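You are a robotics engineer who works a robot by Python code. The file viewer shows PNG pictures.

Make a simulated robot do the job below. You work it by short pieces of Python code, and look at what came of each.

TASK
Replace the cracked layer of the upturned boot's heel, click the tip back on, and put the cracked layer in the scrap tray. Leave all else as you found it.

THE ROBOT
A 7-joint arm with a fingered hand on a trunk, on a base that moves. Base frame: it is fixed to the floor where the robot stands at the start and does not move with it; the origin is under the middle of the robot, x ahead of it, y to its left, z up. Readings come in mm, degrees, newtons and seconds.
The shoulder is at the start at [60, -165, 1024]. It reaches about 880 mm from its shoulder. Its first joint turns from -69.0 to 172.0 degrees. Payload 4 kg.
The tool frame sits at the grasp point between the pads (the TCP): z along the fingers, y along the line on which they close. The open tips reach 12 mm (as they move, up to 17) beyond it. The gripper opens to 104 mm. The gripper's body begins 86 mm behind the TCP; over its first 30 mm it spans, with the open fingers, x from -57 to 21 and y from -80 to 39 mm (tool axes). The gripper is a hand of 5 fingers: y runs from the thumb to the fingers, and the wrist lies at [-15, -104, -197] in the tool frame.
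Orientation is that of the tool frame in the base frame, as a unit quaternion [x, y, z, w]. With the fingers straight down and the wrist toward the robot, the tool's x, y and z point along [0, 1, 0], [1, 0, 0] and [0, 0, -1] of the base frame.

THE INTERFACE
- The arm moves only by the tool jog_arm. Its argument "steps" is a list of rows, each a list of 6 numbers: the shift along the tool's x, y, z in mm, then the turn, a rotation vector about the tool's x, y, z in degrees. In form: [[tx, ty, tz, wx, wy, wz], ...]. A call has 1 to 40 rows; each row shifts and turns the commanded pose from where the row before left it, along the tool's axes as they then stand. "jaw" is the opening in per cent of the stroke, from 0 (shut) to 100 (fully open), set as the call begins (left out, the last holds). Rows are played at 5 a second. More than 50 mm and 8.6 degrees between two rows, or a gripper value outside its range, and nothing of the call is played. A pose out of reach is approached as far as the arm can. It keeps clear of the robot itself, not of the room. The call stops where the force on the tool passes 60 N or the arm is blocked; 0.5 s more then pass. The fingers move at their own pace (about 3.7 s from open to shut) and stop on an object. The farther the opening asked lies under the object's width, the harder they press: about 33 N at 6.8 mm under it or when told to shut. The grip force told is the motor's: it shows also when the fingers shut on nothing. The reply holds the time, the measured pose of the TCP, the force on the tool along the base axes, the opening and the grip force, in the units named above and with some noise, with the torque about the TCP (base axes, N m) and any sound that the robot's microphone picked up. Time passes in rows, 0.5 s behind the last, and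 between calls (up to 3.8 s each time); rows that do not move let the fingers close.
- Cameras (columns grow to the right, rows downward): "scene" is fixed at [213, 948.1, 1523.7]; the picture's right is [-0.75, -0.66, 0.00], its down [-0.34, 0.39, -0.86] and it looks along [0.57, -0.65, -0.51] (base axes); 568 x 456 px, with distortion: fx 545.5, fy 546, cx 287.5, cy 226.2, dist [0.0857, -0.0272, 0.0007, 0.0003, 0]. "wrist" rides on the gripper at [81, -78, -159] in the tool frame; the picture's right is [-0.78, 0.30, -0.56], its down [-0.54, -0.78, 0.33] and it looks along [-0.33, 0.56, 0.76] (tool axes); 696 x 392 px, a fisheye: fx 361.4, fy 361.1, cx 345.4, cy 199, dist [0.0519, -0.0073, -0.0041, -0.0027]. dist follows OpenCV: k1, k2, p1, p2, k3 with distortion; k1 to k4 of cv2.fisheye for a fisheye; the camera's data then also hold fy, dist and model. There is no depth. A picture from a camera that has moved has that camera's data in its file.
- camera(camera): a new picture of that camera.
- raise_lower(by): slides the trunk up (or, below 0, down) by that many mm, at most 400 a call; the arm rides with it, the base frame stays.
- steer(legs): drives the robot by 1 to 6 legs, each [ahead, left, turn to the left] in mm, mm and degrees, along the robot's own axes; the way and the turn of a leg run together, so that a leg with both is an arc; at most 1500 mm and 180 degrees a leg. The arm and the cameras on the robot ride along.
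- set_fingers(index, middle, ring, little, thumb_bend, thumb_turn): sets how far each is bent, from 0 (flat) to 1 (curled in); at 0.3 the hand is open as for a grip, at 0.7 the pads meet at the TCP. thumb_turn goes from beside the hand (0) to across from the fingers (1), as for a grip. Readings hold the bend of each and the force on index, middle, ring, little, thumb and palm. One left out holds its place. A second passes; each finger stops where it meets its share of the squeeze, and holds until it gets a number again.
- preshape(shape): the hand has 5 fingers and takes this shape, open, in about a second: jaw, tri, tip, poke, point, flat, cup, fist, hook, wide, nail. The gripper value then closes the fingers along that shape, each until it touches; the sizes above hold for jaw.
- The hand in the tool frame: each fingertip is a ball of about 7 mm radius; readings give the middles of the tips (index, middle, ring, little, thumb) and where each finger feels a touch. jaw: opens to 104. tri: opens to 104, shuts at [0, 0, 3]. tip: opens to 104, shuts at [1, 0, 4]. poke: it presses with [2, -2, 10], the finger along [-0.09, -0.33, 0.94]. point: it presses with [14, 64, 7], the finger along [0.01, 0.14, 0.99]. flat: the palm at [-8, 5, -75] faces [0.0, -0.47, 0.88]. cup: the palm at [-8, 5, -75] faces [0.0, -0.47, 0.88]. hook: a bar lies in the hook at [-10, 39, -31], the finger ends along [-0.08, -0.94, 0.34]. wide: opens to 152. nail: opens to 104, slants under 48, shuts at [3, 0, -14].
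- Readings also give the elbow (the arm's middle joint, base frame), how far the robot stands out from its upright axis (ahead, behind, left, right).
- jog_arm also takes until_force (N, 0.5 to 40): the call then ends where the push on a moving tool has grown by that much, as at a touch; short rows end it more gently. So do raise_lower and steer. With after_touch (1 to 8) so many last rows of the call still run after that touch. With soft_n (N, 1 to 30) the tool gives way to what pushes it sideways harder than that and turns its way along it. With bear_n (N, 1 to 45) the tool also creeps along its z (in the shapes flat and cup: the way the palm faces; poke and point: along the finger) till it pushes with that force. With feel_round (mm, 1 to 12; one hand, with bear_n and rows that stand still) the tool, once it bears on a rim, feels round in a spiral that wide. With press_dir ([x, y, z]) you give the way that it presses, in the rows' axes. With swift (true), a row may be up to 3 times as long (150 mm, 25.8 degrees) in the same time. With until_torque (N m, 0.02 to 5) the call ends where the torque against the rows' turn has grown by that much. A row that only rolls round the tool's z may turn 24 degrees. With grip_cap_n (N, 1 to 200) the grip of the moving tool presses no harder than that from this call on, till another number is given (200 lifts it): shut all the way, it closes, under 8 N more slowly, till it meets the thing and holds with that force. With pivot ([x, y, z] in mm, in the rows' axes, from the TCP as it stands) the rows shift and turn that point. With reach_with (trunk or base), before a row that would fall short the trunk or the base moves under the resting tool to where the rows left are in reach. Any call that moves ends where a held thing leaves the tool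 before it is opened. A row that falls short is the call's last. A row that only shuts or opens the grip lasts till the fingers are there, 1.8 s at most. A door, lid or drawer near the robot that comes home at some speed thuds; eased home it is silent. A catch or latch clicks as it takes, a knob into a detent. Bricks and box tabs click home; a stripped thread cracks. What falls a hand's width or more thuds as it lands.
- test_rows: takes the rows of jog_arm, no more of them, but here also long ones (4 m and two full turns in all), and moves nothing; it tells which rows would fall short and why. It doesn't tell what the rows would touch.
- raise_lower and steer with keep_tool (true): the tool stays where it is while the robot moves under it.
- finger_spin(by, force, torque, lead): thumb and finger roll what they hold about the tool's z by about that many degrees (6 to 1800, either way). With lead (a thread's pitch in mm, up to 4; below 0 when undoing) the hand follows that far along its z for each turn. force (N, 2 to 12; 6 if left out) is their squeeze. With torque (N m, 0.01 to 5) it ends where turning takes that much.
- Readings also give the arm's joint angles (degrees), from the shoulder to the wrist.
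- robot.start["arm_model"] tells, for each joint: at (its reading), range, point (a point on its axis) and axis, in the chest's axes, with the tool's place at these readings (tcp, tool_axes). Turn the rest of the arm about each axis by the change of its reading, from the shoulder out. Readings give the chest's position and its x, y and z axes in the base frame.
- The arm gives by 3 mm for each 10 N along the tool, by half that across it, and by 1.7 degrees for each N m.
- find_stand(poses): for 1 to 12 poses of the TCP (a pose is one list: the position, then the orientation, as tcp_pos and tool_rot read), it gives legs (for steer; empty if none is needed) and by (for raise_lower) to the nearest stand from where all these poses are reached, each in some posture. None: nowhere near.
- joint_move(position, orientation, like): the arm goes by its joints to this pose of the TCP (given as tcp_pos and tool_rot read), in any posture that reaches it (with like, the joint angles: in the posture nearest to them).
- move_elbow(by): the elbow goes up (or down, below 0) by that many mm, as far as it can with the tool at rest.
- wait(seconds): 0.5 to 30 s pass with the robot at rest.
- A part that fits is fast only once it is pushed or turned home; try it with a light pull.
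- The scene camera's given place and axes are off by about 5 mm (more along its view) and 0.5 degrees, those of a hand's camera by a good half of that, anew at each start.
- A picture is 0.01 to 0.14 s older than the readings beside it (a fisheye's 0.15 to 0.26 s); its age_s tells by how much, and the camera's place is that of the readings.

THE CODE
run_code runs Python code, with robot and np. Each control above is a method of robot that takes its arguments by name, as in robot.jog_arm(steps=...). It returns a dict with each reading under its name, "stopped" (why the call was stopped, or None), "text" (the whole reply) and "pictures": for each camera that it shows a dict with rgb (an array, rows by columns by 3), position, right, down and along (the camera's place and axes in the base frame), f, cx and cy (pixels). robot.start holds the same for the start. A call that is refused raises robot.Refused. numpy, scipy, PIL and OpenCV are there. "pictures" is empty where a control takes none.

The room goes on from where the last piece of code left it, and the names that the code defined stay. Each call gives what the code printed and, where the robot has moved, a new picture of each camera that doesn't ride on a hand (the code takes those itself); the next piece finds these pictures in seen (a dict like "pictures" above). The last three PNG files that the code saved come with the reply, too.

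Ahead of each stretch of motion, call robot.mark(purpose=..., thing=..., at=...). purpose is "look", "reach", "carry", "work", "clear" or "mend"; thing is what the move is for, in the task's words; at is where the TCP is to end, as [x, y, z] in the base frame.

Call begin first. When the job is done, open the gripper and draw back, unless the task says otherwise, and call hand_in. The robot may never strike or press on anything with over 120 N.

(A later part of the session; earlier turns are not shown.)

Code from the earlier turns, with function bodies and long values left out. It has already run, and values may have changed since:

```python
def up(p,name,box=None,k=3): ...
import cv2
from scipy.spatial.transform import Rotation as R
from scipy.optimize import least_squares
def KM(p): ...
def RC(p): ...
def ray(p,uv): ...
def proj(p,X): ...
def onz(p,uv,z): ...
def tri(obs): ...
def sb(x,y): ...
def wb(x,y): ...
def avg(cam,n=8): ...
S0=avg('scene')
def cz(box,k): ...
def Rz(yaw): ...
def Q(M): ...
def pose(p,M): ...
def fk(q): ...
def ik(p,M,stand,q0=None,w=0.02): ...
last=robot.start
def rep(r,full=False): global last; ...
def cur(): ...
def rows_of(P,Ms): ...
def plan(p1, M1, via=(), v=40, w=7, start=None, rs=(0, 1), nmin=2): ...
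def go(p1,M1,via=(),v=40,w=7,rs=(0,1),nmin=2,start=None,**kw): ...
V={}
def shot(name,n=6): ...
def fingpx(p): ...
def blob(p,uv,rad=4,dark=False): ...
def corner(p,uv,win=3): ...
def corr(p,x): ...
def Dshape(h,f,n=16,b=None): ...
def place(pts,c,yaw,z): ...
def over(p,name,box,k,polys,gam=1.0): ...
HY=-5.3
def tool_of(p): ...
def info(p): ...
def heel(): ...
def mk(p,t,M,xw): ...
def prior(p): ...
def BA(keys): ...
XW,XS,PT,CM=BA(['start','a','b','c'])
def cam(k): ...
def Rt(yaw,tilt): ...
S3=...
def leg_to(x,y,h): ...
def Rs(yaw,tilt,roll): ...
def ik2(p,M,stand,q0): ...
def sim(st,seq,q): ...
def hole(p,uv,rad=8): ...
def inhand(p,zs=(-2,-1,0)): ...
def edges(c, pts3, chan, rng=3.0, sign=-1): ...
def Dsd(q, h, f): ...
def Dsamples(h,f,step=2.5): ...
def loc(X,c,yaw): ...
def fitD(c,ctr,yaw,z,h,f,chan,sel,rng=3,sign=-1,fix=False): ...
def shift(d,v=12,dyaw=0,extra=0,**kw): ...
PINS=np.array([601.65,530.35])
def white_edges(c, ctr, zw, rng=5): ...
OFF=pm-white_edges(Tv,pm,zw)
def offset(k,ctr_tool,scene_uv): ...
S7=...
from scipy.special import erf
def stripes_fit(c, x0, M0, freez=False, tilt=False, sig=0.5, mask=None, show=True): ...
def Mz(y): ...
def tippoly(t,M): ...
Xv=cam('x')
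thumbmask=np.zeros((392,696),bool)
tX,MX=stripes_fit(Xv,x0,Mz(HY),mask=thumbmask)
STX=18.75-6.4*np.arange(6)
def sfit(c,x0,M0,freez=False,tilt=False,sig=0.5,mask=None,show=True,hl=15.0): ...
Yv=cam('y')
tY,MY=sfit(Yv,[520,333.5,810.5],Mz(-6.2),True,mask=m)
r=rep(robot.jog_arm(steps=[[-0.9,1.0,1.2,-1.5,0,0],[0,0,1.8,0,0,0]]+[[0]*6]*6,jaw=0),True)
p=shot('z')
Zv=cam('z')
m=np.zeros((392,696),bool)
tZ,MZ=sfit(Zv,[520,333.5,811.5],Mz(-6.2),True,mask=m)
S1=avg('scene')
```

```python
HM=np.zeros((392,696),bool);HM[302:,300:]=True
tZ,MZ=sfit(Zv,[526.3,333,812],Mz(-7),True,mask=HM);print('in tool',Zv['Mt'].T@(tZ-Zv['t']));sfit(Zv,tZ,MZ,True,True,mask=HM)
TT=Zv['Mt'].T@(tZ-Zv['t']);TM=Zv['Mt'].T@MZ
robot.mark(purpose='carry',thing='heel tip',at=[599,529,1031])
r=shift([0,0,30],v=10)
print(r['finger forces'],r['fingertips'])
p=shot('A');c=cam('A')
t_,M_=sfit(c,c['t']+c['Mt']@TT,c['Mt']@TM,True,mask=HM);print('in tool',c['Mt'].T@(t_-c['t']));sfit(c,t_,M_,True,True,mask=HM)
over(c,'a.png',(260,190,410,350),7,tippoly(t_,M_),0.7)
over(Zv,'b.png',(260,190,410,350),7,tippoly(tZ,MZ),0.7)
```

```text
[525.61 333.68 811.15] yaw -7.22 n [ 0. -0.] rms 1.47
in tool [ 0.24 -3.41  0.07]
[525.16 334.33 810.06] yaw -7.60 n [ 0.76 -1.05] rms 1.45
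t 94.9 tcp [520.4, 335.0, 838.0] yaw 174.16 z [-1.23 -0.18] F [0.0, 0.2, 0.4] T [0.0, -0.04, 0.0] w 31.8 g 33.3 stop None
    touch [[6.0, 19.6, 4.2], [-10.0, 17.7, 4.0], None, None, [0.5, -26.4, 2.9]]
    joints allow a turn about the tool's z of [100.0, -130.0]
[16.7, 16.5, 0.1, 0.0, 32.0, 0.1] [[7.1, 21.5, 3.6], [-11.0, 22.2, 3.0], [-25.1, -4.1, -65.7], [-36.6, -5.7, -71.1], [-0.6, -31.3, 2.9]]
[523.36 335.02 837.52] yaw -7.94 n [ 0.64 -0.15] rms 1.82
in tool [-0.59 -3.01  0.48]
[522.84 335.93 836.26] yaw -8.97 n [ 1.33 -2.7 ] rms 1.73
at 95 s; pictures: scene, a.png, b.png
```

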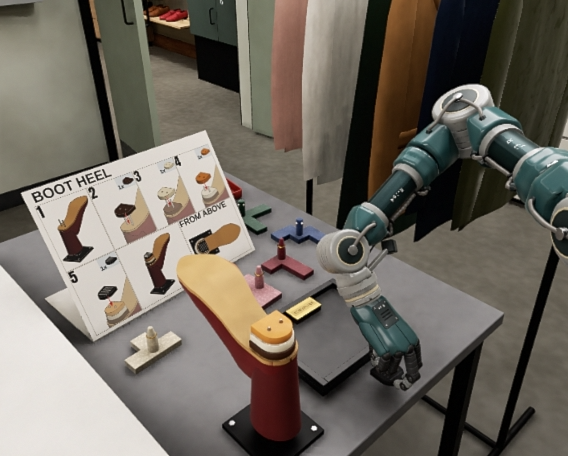

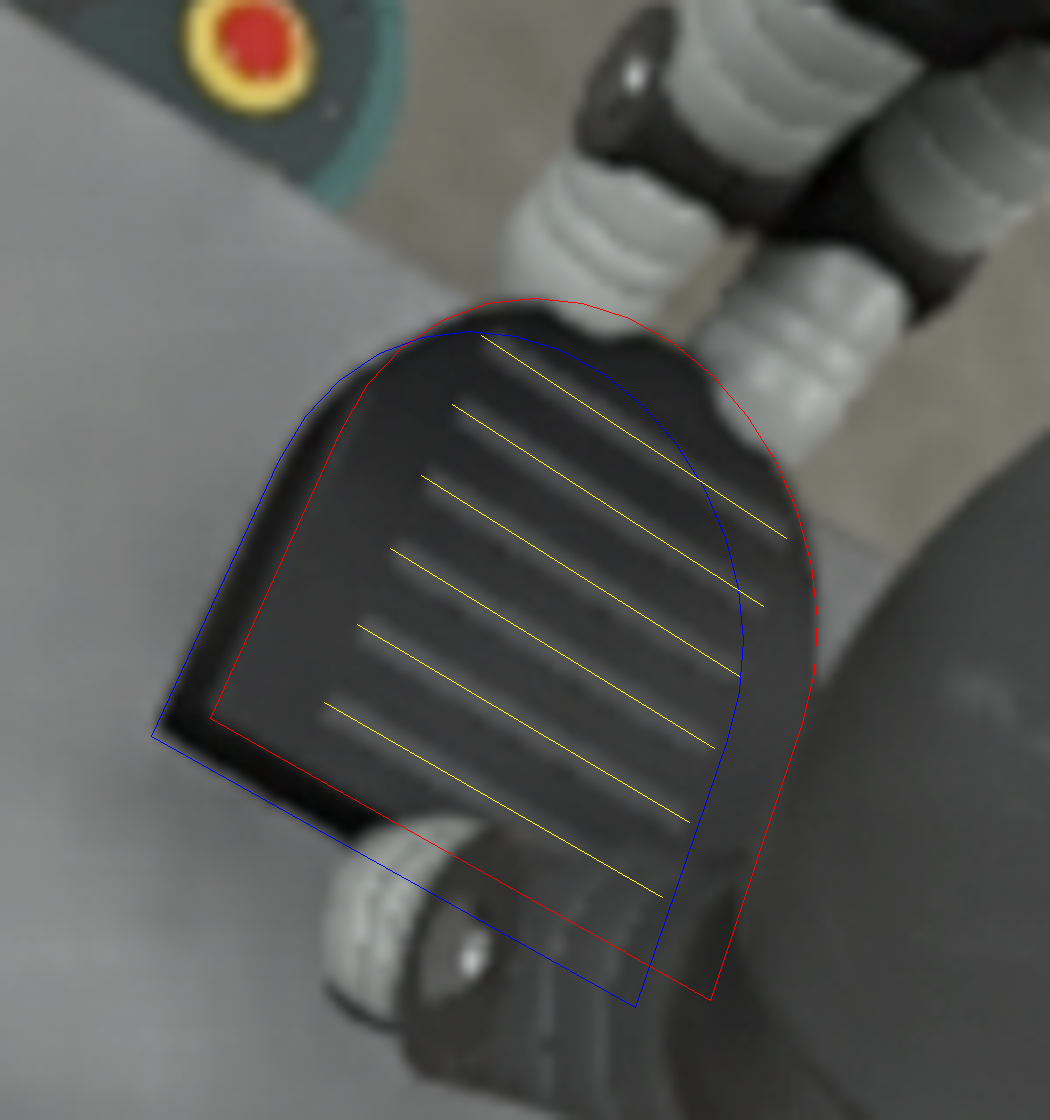

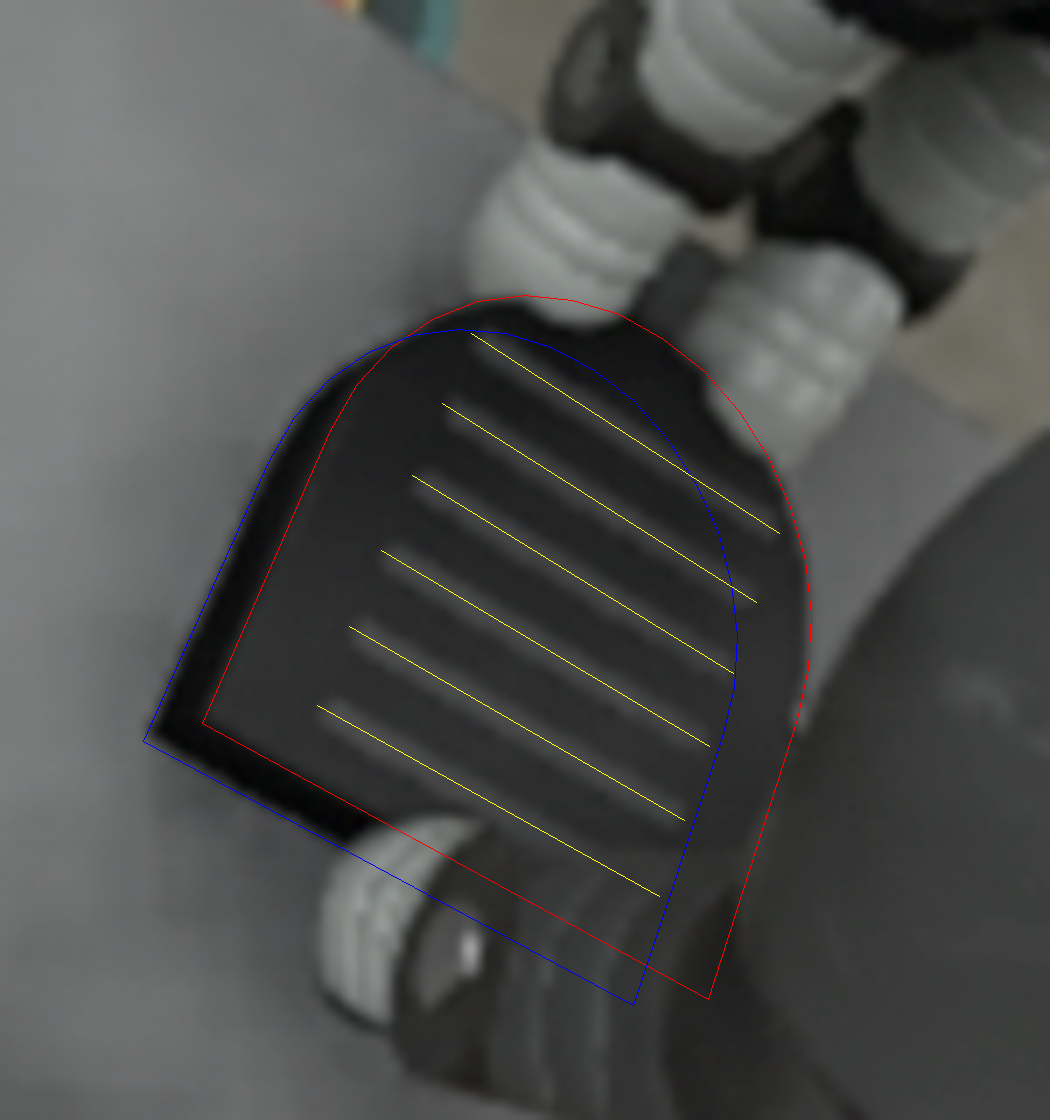

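```python
n=np.array([0.6/57.3,-1.0/57.3,1]);n/=np.linalg.norm(n)
Mtip=R.from_rotvec(np.cross([0,0,1],n)).as_matrix()@Mz(-8.25)
TM=c['Mt'].T@Mtip;TT=np.array([-0.8,-2.8,0.9])
MT=Mz(-5.35)@TM.T
tgt=np.array([602.9,529.6,1058])-MT@TT
rw=plan(tgt,MT,via=[[520,335,1060],[570,430,1120]])
t=robot.test_rows(steps=rw)['text'];print(tgt,len(rw),t)
if t.startswith('every'):
    r=rep(robot.jog_arm(steps=rw+[[0]*6]));print(r['joint angles'],r['finger forces'],r['fingertips'])
    p=shot('B');info(p);c=cam('B')
    t_,M_=sfit(c,c['t']+c['Mt']@TT,c['Mt']@TM,True,mask=HM);print('in tool',c['Mt'].T@(t_-c['t']));sfit(c,t_,M_,True,True,mask=HM)
    over(c,'a.png',(235,200,395,350),7,tippoly(t_,M_),0.7)
    S8=avg('scene');over(corr(S8,XS),'b.png',(235,275,315,370),12,tippoly(t_,M_),0.7)
```

```text
[ 600.07  528.96 1058.94] 14 every row is in reach
fingertips at the last pose, as now bent (base frame): [[581.0, 522.0, 1056.0], [582.0, 540.0, 1056.0], [609.0, 554.0, 1125.0], [612.0, 566.0, 1129.0], [634.0, 526.0, 1056.0]]
t 98.1 tcp [603.5, 527.4, 1058.0] yaw 176.91 z [-0.92 -1.19] F [0.8, -0.2, -0.5] T [0.0, 0.02, -0.02] w 29.5 g 32.5 stop None
    touch [[7.7, 18.9, 3.7], [-7.0, 18.9, 3.7], None, None, [-0.7, -27.2, 2.0]]
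    joints allow a turn about the tool's z of [100.0, -260.0]
[-41.2, 135.7, 27.8, 88.4, -18.9, 85.5, 66.9] [18.4, 17.4, 0.0, 0.1, 32.2, 0.1] [[7.3, 22.0, 3.5], [-8.0, 22.8, 5.4], [-25.1, -4.1, -65.7], [-36.6, -5.7, -71.1], [-1.0, -32.4, 2.9]]
cam->tcp [ 602.07  527.55 1059.63] yaw 176.73 z [-1.02 -1.25] | mount [  80.72  -76.86 -160.16]
[ 606.04  528.62 1056.99] yaw -1.25 n [0.36 0.01] rms 1.64
in tool [-1.37 -2.85  1.35]
[ 606.12  528.47 1057.17] yaw -0.88 n [0.27 0.93] rms 1.61
at 98 s; pictures: scene, a.png, b.png
```

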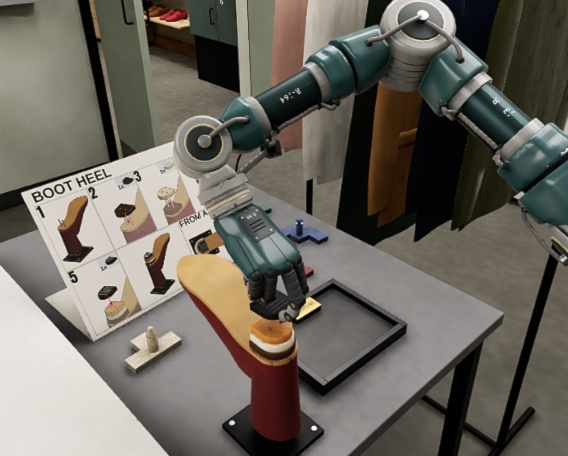

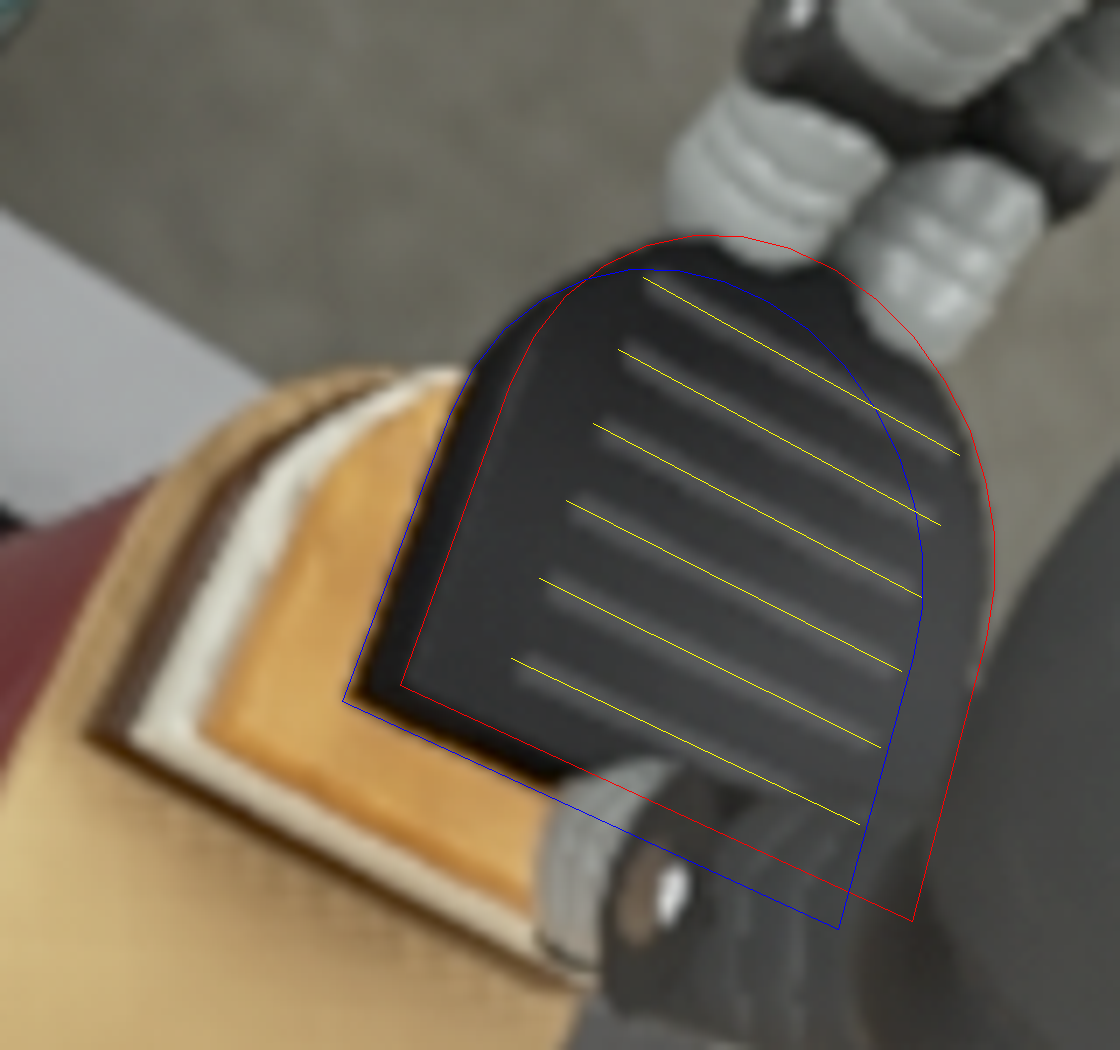

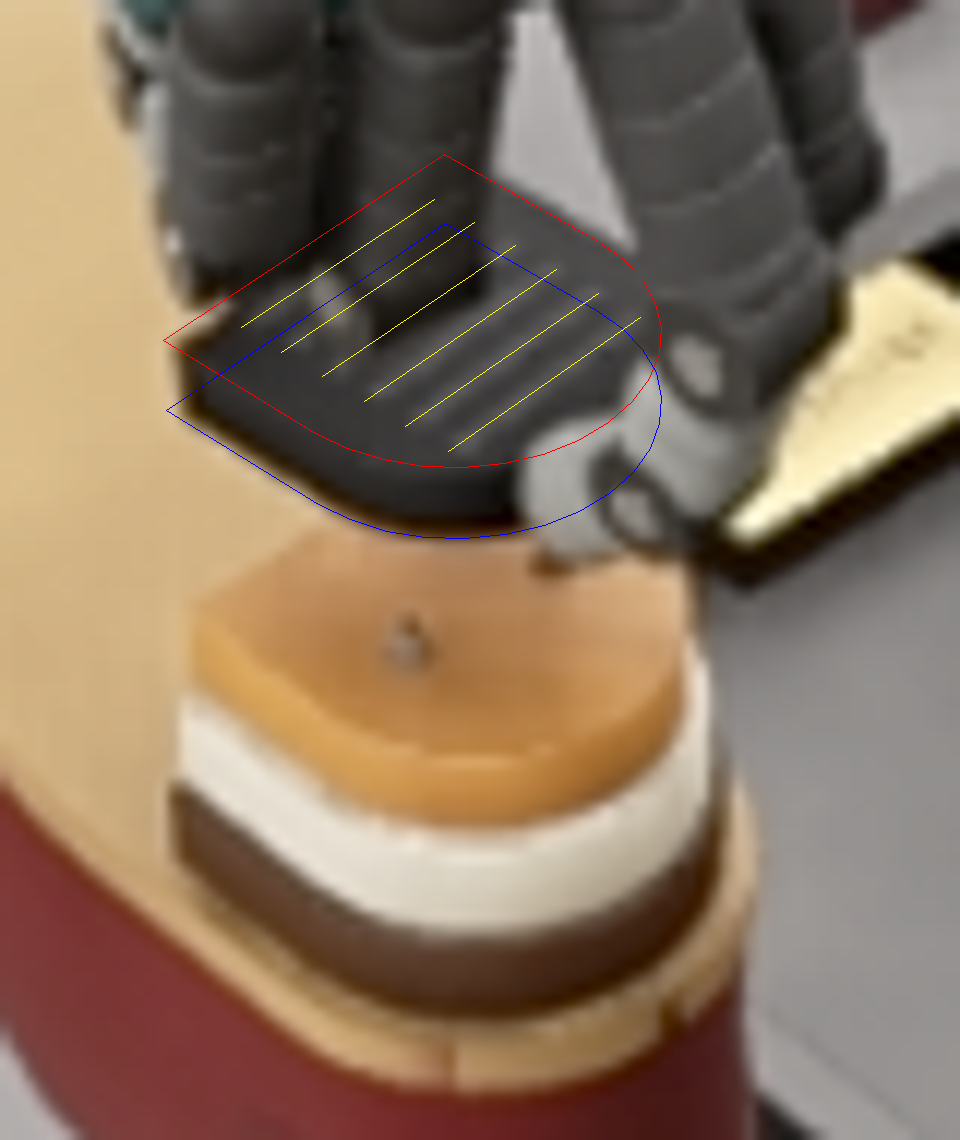

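```python
cv_=cam('v');H=cv_['t']+cv_['Mt']@np.array([-1.45,0.22,-0.6]);print('v check',H[:2]-(white_edges(cv_,PINS,H[2]-12,7)+OFF))
OFF2=OFF+[-0.4,0.6]
def smask(c,t):
    # keep only the part of the tip's top that the scene camera sees between the fingers
    u=proj(c,t);m=np.ones(c['rgb'].shape[:2],np.uint8)
    P=(np.array([[370,385],[490,335],[520,250],[600,290],[615,345],[595,395],[520,425],[490,465],[400,450]])-[462,330])/12+u
    cv2.fillPoly(m,[np.round(P).astype(np.int32)],0);return m>0
def tipoff(k,S,t0):
    c=cam(k);t_,M_=sfit(c,c['t']+c['Mt']@TT,c['Mt']@TM,True,mask=HM);tt=c['Mt'].T@(t_-c['t']);print('in tool',tt);sfit(c,t_,M_,True,True,mask=HM)
    sc=corr(S,XS);ts,Ms=sfit(sc,t0,M_,sig=0.9,mask=smask(sc,t0));u=proj(sc,ts);out=[]
    for gap in np.arange(-5,5.1,0.5)+t_[2]-1031.2:
        dw=white_edges(c,PINS,t_[2]-gap-22.3,7)+OFF2-t_[:2]
        ds=np.array([602.25,530.03])-onz(sc,u,1031.2+gap)[:2]
        out.append((np.linalg.norm(dw-ds),gap,dw,ds))
    out.sort(key=lambda o:o[0])
    for o in out[:3]: print('err %.2f gap %.1f'%o[:2],o[2],o[3])
    over(sc,'b.png',(235,275,315,370),12,tippoly(ts,Ms),0.55)
    zw=t_[2]-out[0][1]-22.3;ct=t_[:2]+out[0][2]
    over(c,'a.png',(235,200,395,350),7,tippoly(t_,M_)+[(place(Dshape(24.3,23.6),ct,HY,zw+12),'cyan'),(place(Dshape(25.8,23.6),ct,HY,zw-12),'lime')],0.7)
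    return tt,c['Mt'].T@M_
print((proj(corr(S8,XS),t_)-[235,275]+.5)*12)
TT=np.array([-1.37,-2.85,1.35]);TM=c['Mt'].T@M_
TT,TM=tipoff('B',S8,t_+[-1.5,0,0])
```

```text
v check [0.28 0.17]
[459.3  333.29]
[ 606.04  528.62 1056.99] yaw -1.25 n [0.36 0.01] rms 1.64
in tool [-1.37 -2.85  1.35]
[ 606.12  528.47 1057.17] yaw -0.88 n [0.27 0.93] rms 1.61
[ 604.62  527.06 1056.99] yaw -7.93 n [0.36 0.01] rms 5.99
err 2.28 gap 25.8 [-0.72  4.54] [-2.37  2.97]
err 2.40 gap 25.3 [-0.6   4.41] [-2.79  3.42]
err 2.42 gap 26.3 [-0.86  4.68] [-1.95  2.52]
at 98 s; pictures: b.png, a.png
```

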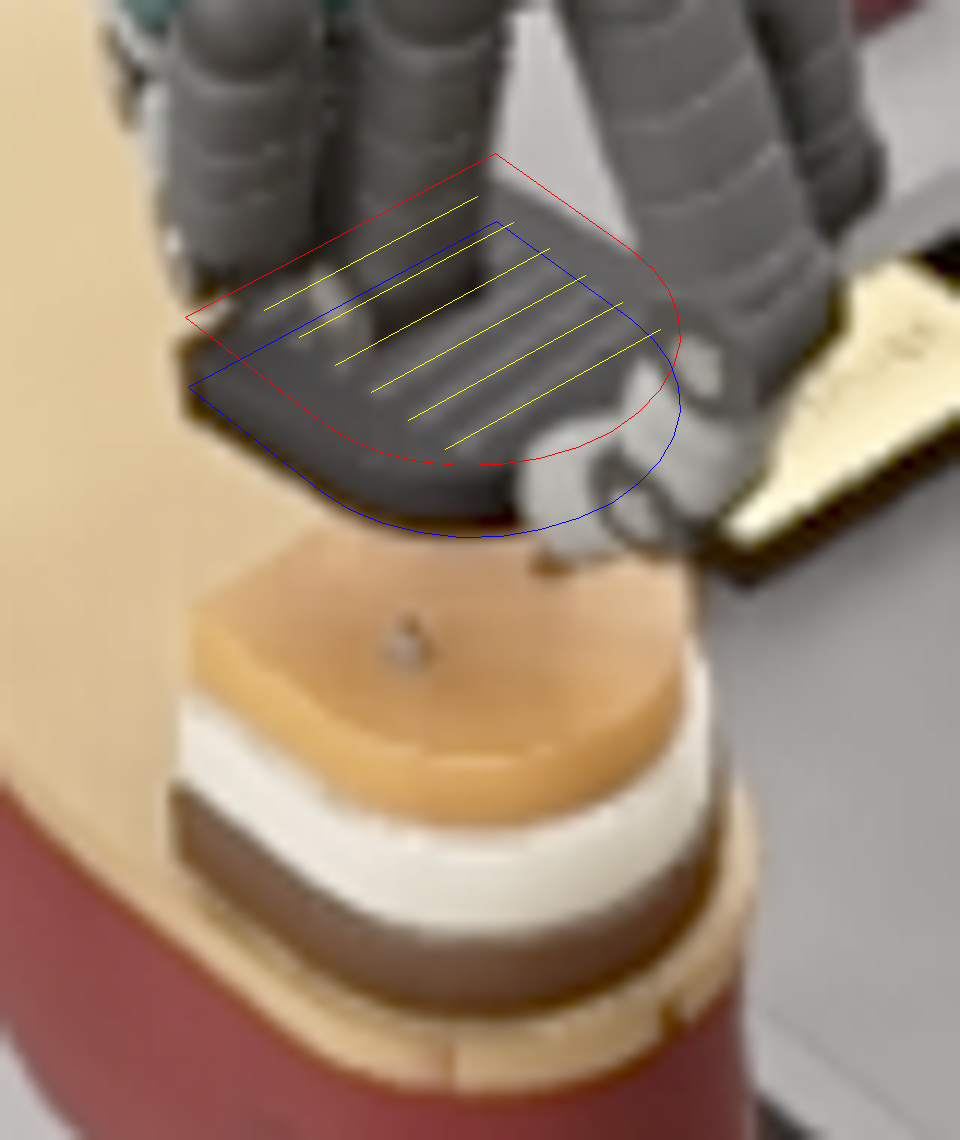

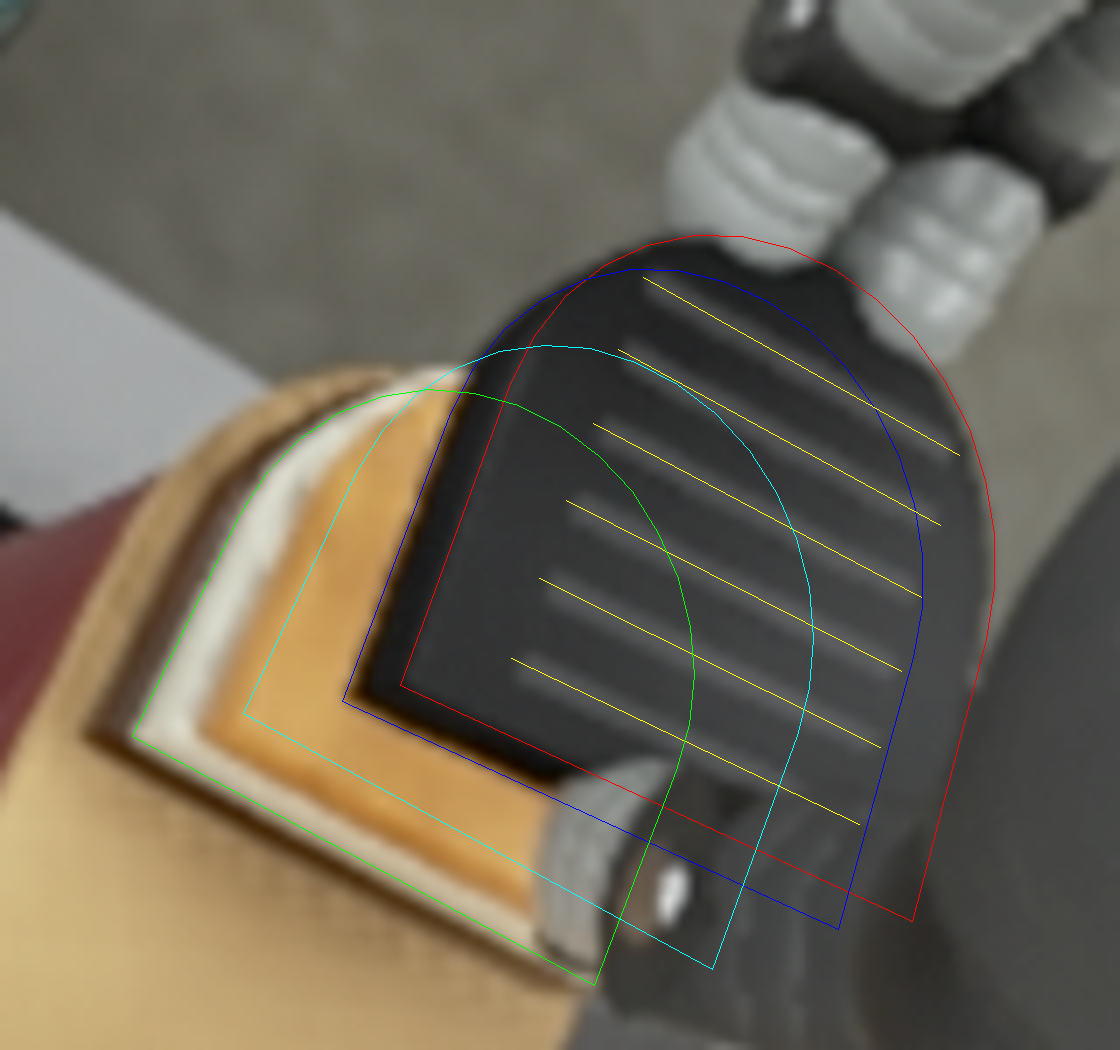

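```python
p=shot('C');info(p);S9=avg('scene')
print(np.abs(p['rgb'].astype(float)-V['B']['rgb']).mean(),np.abs(S9['rgb'].astype(float)-S8['rgb'])[275:370,235:315].mean())
TT,TM=tipoff('C',S9,t_+[-1.5,0,0])
up(p,'c.png',None,2)
```

```text
cam->tcp [ 602.07  527.55 1059.63] yaw 176.73 z [-1.02 -1.25] | mount [  80.72  -76.86 -160.16]
2.517777728907655 0.29947368421052634
[ 606.05  528.6  1057.02] yaw -1.25 n [0.36 0.01] rms 1.66
in tool [-1.35 -2.87  1.31]
[ 606.09  528.5  1057.1 ] yaw -0.90 n [0.35 0.89] rms 1.64
[ 604.61  527.05 1056.99] yaw -7.93 n [0.36 0.01] rms 5.93
err 2.30 gap 25.8 [-0.75  4.6 ] [-2.34  2.94]
err 2.38 gap 25.3 [-0.63  4.47] [-2.76  3.4 ]
err 2.45 gap 26.3 [-0.88  4.71] [-1.92  2.49]
at 98 s; pictures: b.png, a.png, c.png
```

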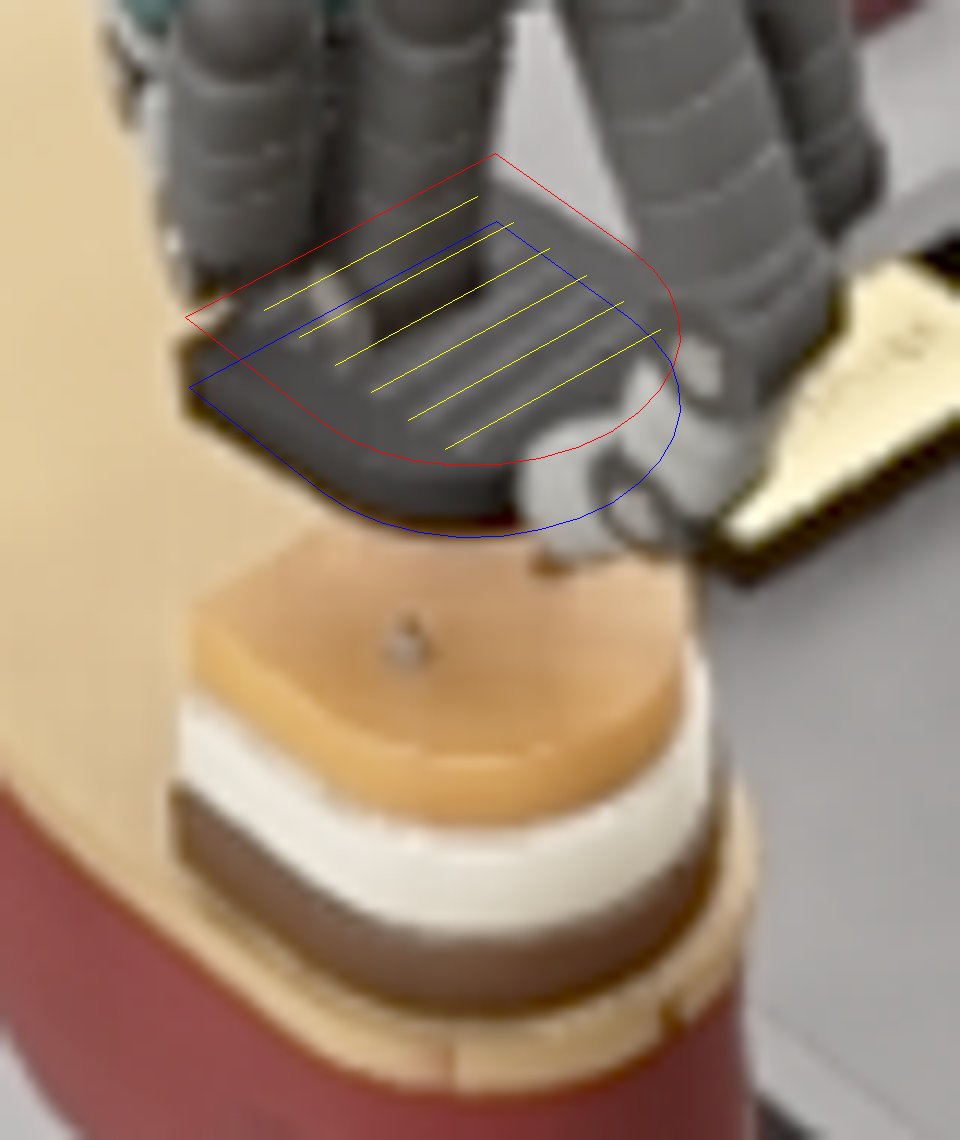

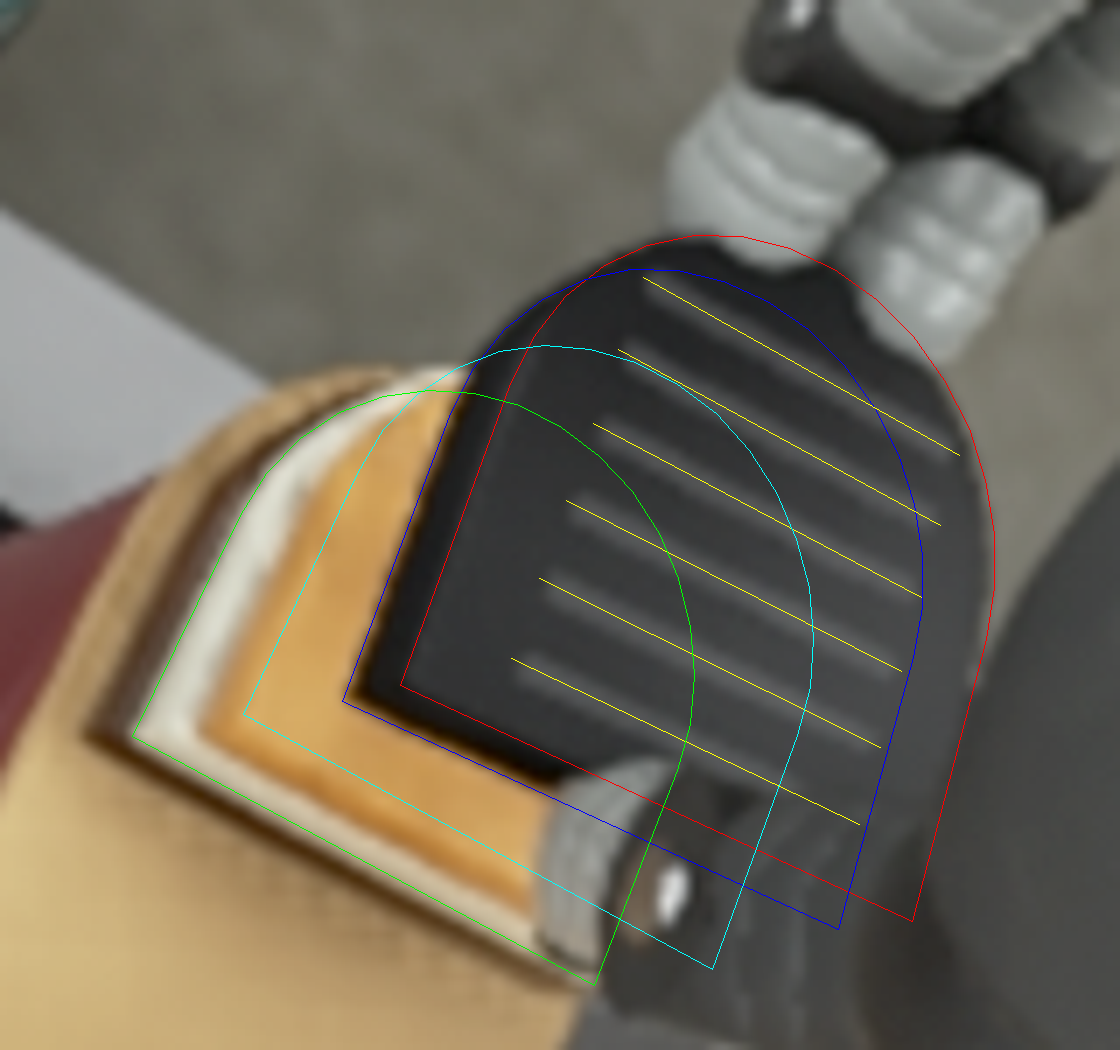

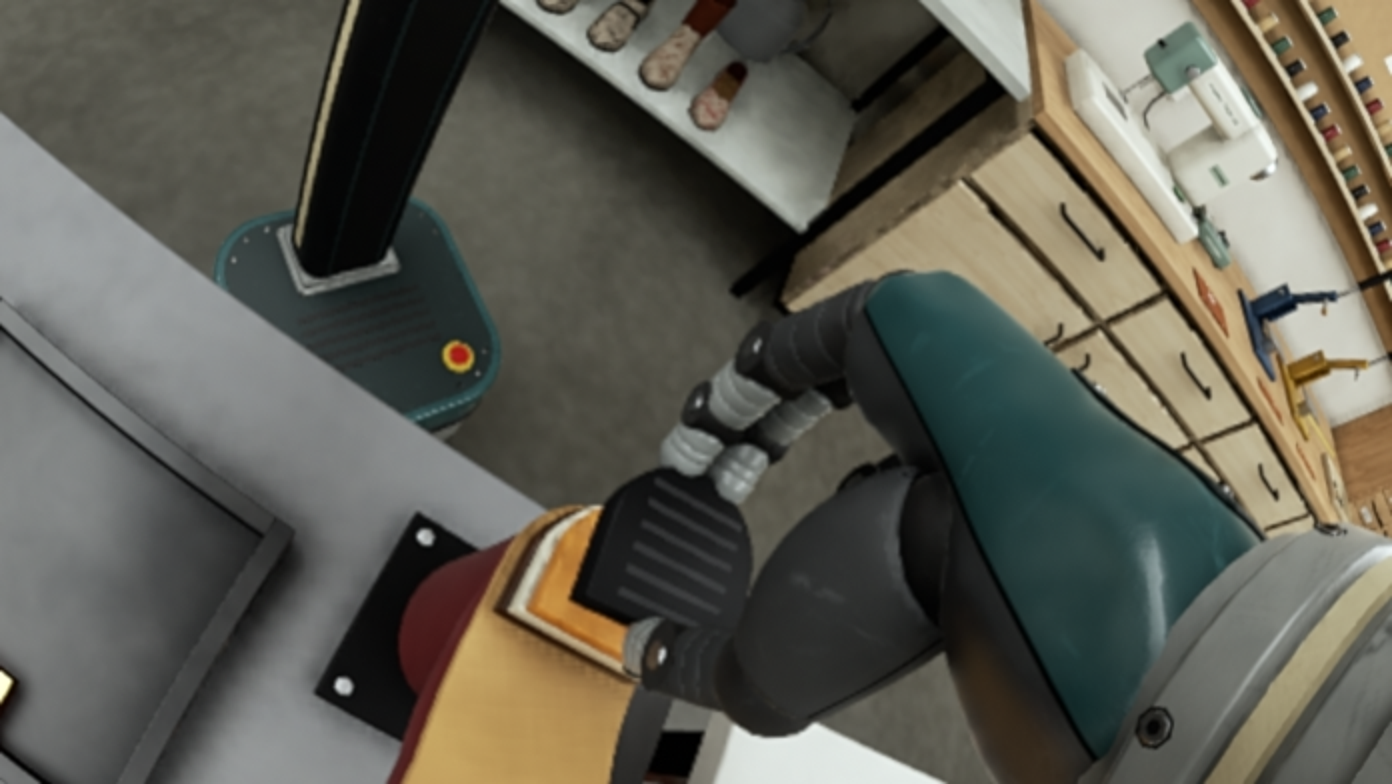

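```python
r=shift([-1.9,3.4,-15],v=5,dyaw=-4.1,extra=2);print(r['finger forces'],r['fingertips'])
p=shot('D');info(p);S10=avg('scene');c=cam('D')
TT,TM=tipoff('D',S10,c['t']+c['Mt']@TT)
t_,M_=c['t']+c['Mt']@TT,c['Mt']@TM
over(corr(S10,XS),'b.png',(235,285,315,370),12,tippoly(t_,M_),0.55)
over(corr(S0,XS),'c.png',(235,285,315,370),12,tippoly(np.array([602.25,530.03,1031.2]),Mz(-5.31)),0.55)
```

```text
t 99.6 tcp [600.6, 530.1, 1045.2] yaw 172.61 z [-1.04 -1.07] F [-0.2, 0.1, -0.1] T [0.01, 0.0, 0.03] w 29.6 g 33.4 stop None
    mean force [0.25, -0.17, -0.35]
    touch [[6.9, 17.9, 3.9], [-7.0, 18.4, 4.4], None, None, [1.3, -26.8, 3.5]]
    joints allow a turn about the tool's z of [90.0, -270.0]
[18.3, 16.3, 0.0, 0.0, 32.0, 0.0] [[7.3, 22.0, 3.5], [-9.1, 21.6, 4.6], [-25.1, -4.1, -65.7], [-36.6, -5.7, -71.1], [2.7, -32.1, 2.9]]
cam->tcp [ 599.86  530.76 1043.87] yaw 172.67 z [-1.1  -1.14] | mount [  79.82  -77.73 -157.31]
[ 603.71  528.74 1043.62] yaw -11.49 n [ 0.37 -0.06] rms 1.57
in tool [ 1.07 -3.48  1.22]
[ 603.91  528.43 1044.12] yaw -11.11 n [0.18 0.85] rms 1.55
[ 603.24  530.6  1043.48] yaw -9.68 n [ 0.37 -0.06] rms 2.87
err 0.20 gap 11.4 [-1.6 -0. ] [-1.69  0.18]
err 0.58 gap 11.9 [-1.71  0.14] [-1.28 -0.26]
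err 0.97 gap 10.9 [-1.49 -0.14] [-2.1   0.62]
at 100 s; pictures: scene, a.png, b.png, c.png
```

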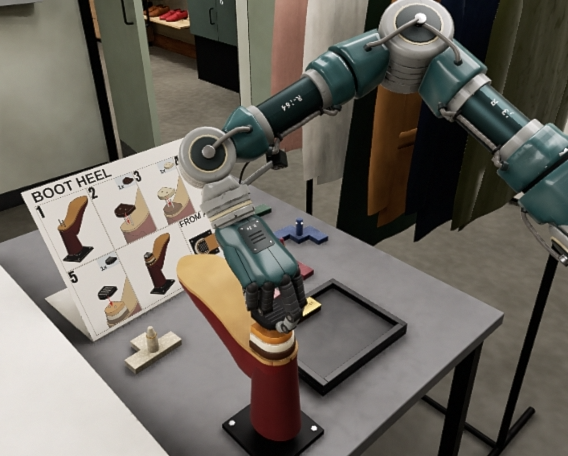

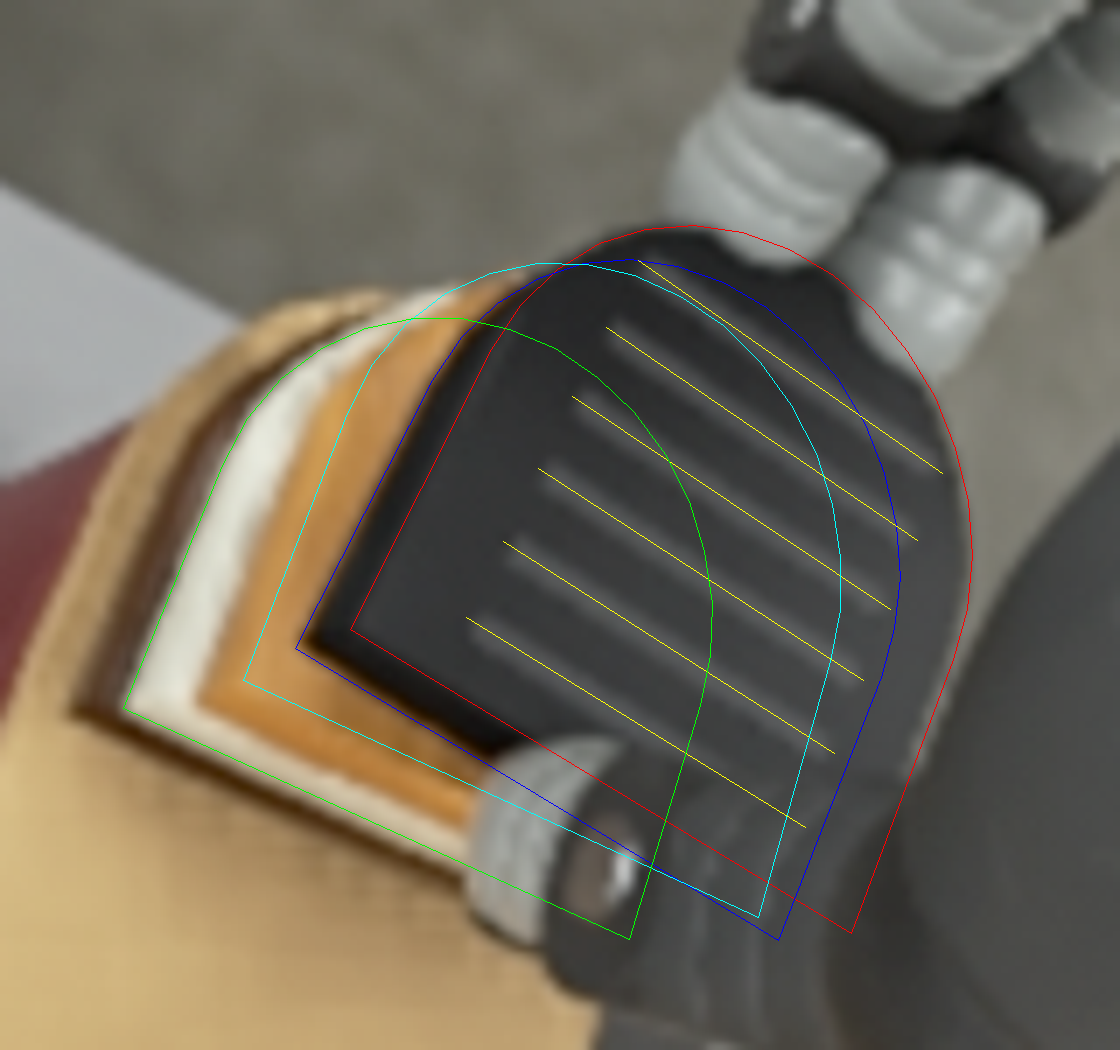

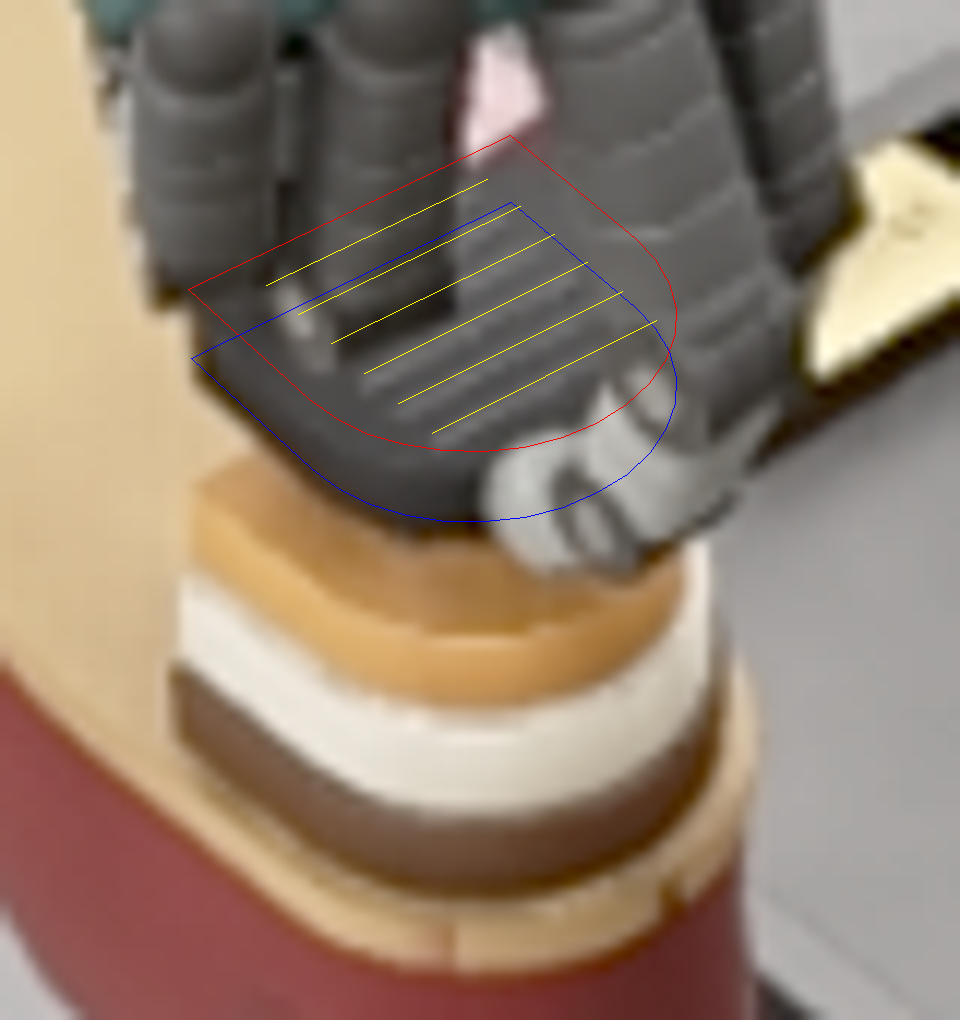

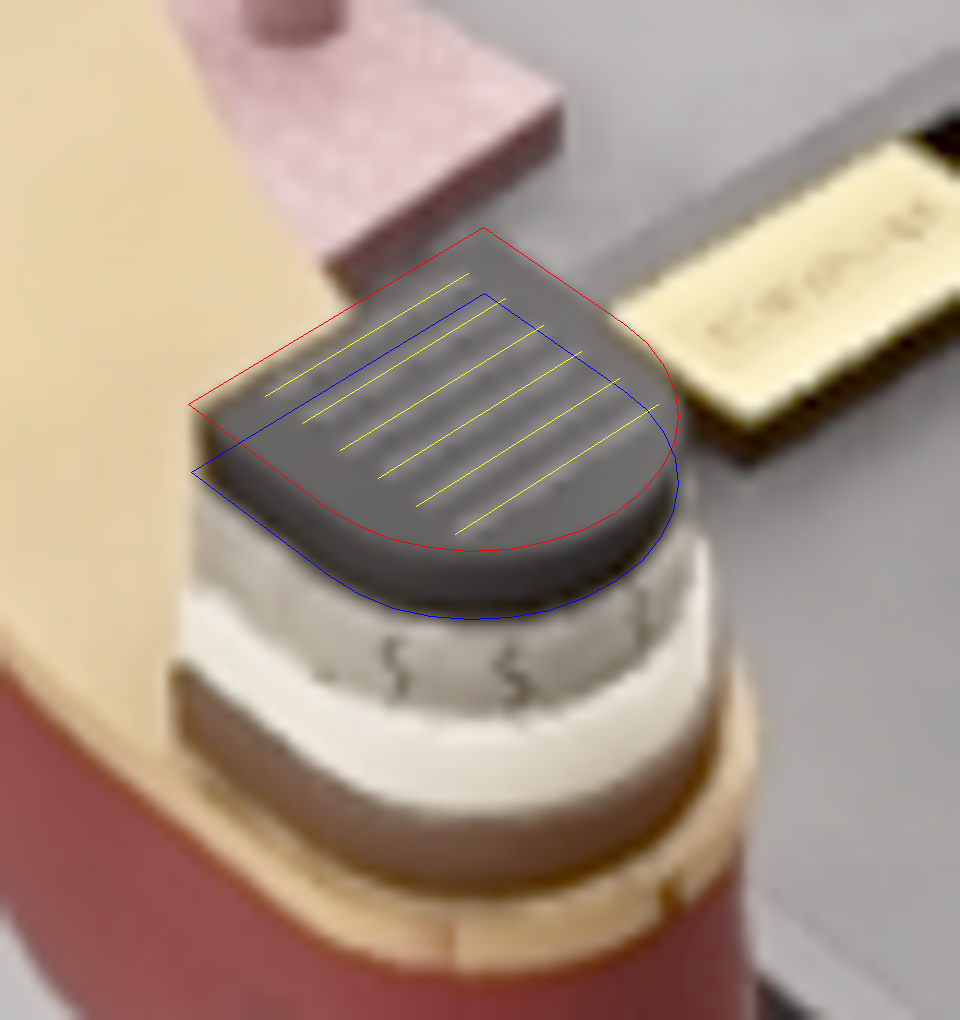

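```python
robot.mark(purpose='carry',thing='heel tip',at=[599,528.8,1033])
p0,M0=cur();M1=Mz(3.3)@M0;p1=p0+[-1.5,-1.3,-3]
rw=plan(p1,M1,nmin=2)+rows_of([p1-[0,0,i] for i in np.arange(0,11.1,1.0)],[M1]*12)
r=rep(robot.jog_arm(steps=rw,until_force=4),True)
p=shot('E');info(p);S11=avg('scene');c=cam('E')
TT=np.array([0,-3.2,1.2]);TM=c['Mt'].T@Mz(-5.3)
TT,TM=tipoff('E',S11,c['t']+c['Mt']@TT)
over(corr(S11,XS),'b.png',(235,285,315,370),12,tippoly(np.array([602.25,530.03,1031.2]),Mz(-5.31)),0.55)
```

```text
t 102.8 tcp [598.8, 530.5, 1033.3] yaw 175.69 z [-0.94 -1.34] F [0.1, -0.4, -0.6] T [-0.01, -0.01, 0.02] w 29.4 g 33.3 stop stopped in row 13: the force on the tool changed by as much as was asked; the commanded pose now lies on the row's line, as far along as the tool got
time_s: 102.8
tcp_pos: [598.8, 530.5, 1033.3]
tool_rot: [-0.68, 0.733, -0.003, -0.014]
wrist_force: [0.1, -0.4, -0.6]
ft_torque: [-0.01, -0.01, 0.02]
width: 29.4
gripper_force: 33.3
shape: tri
bend: [0.58, 0.58, 1.0, 1.0, 0.58, 1.0]
finger forces: [17.6, 19.3, 0.0, 0.0, 33.9, 0.0]
fingertips: [[7.3, 22.0, 3.5], [-8.6, 22.8, 4.2], [-25.1, -4.1, -65.7], [-36.6, -5.7, -71.1], [-1.4, -30.8, 2.6]]
touch: [[5.8, 18.4, 3.7], [-7.5, 19.2, 4.3], -, -, [-1.9, -26.7, 2.4]]
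joint angles: [-43.3, 135.6, 27.0, 89.9, -19.3, 81.6, 66.6]
elbow: [594.0, 263.6, 1341.0]
joints allow a turn about the tool's z of: [90.0, -260.0]
trunk travel left (down, up): [-667.0, 243.0]
robot x, y, heading: [132.1, 316.2, 51.2]
stands out: [584.0, 240.0, 240.0, 478.0]
chest position: [136.5, 319.1, 1172.5]
chest axes: [[0.6244, 0.7811, -0.0023], [-0.7811, 0.6244, 0.003], [0.0038, -0.0001, 1.0]]
heard: snap
stopped in row 13: the force on the tool changed by as much as was asked; the commanded pose now lies on the row's line, as far along as the tool got
cam->tcp [ 598.04  529.95 1034.04] yaw 175.80 z [-1.03 -1.42] | mount [  80.93  -77.95 -159.32]
[ 601.09  531.85 1032.08] yaw -3.43 n [-0. -0.] rms 1.66
in tool [-1.7  -2.38  1.32]
[ 601.06  531.98 1032.  ] yaw -3.88 n [-0.02 -1.06] rms 1.64
[ 601.42  530.9  1032.24] yaw -3.33 n [ 0. -0.] rms 2.78
err 0.30 gap 0.4 [ 0.08 -0.13] [ 0.31 -0.32]
err 0.51 gap -0.1 [ 0.22 -0.3 ] [-0.08  0.11]
err 1.07 gap 0.9 [-0.04  0.02] [ 0.71 -0.74]
at 103 s; pictures: scene, a.png, b.png
```

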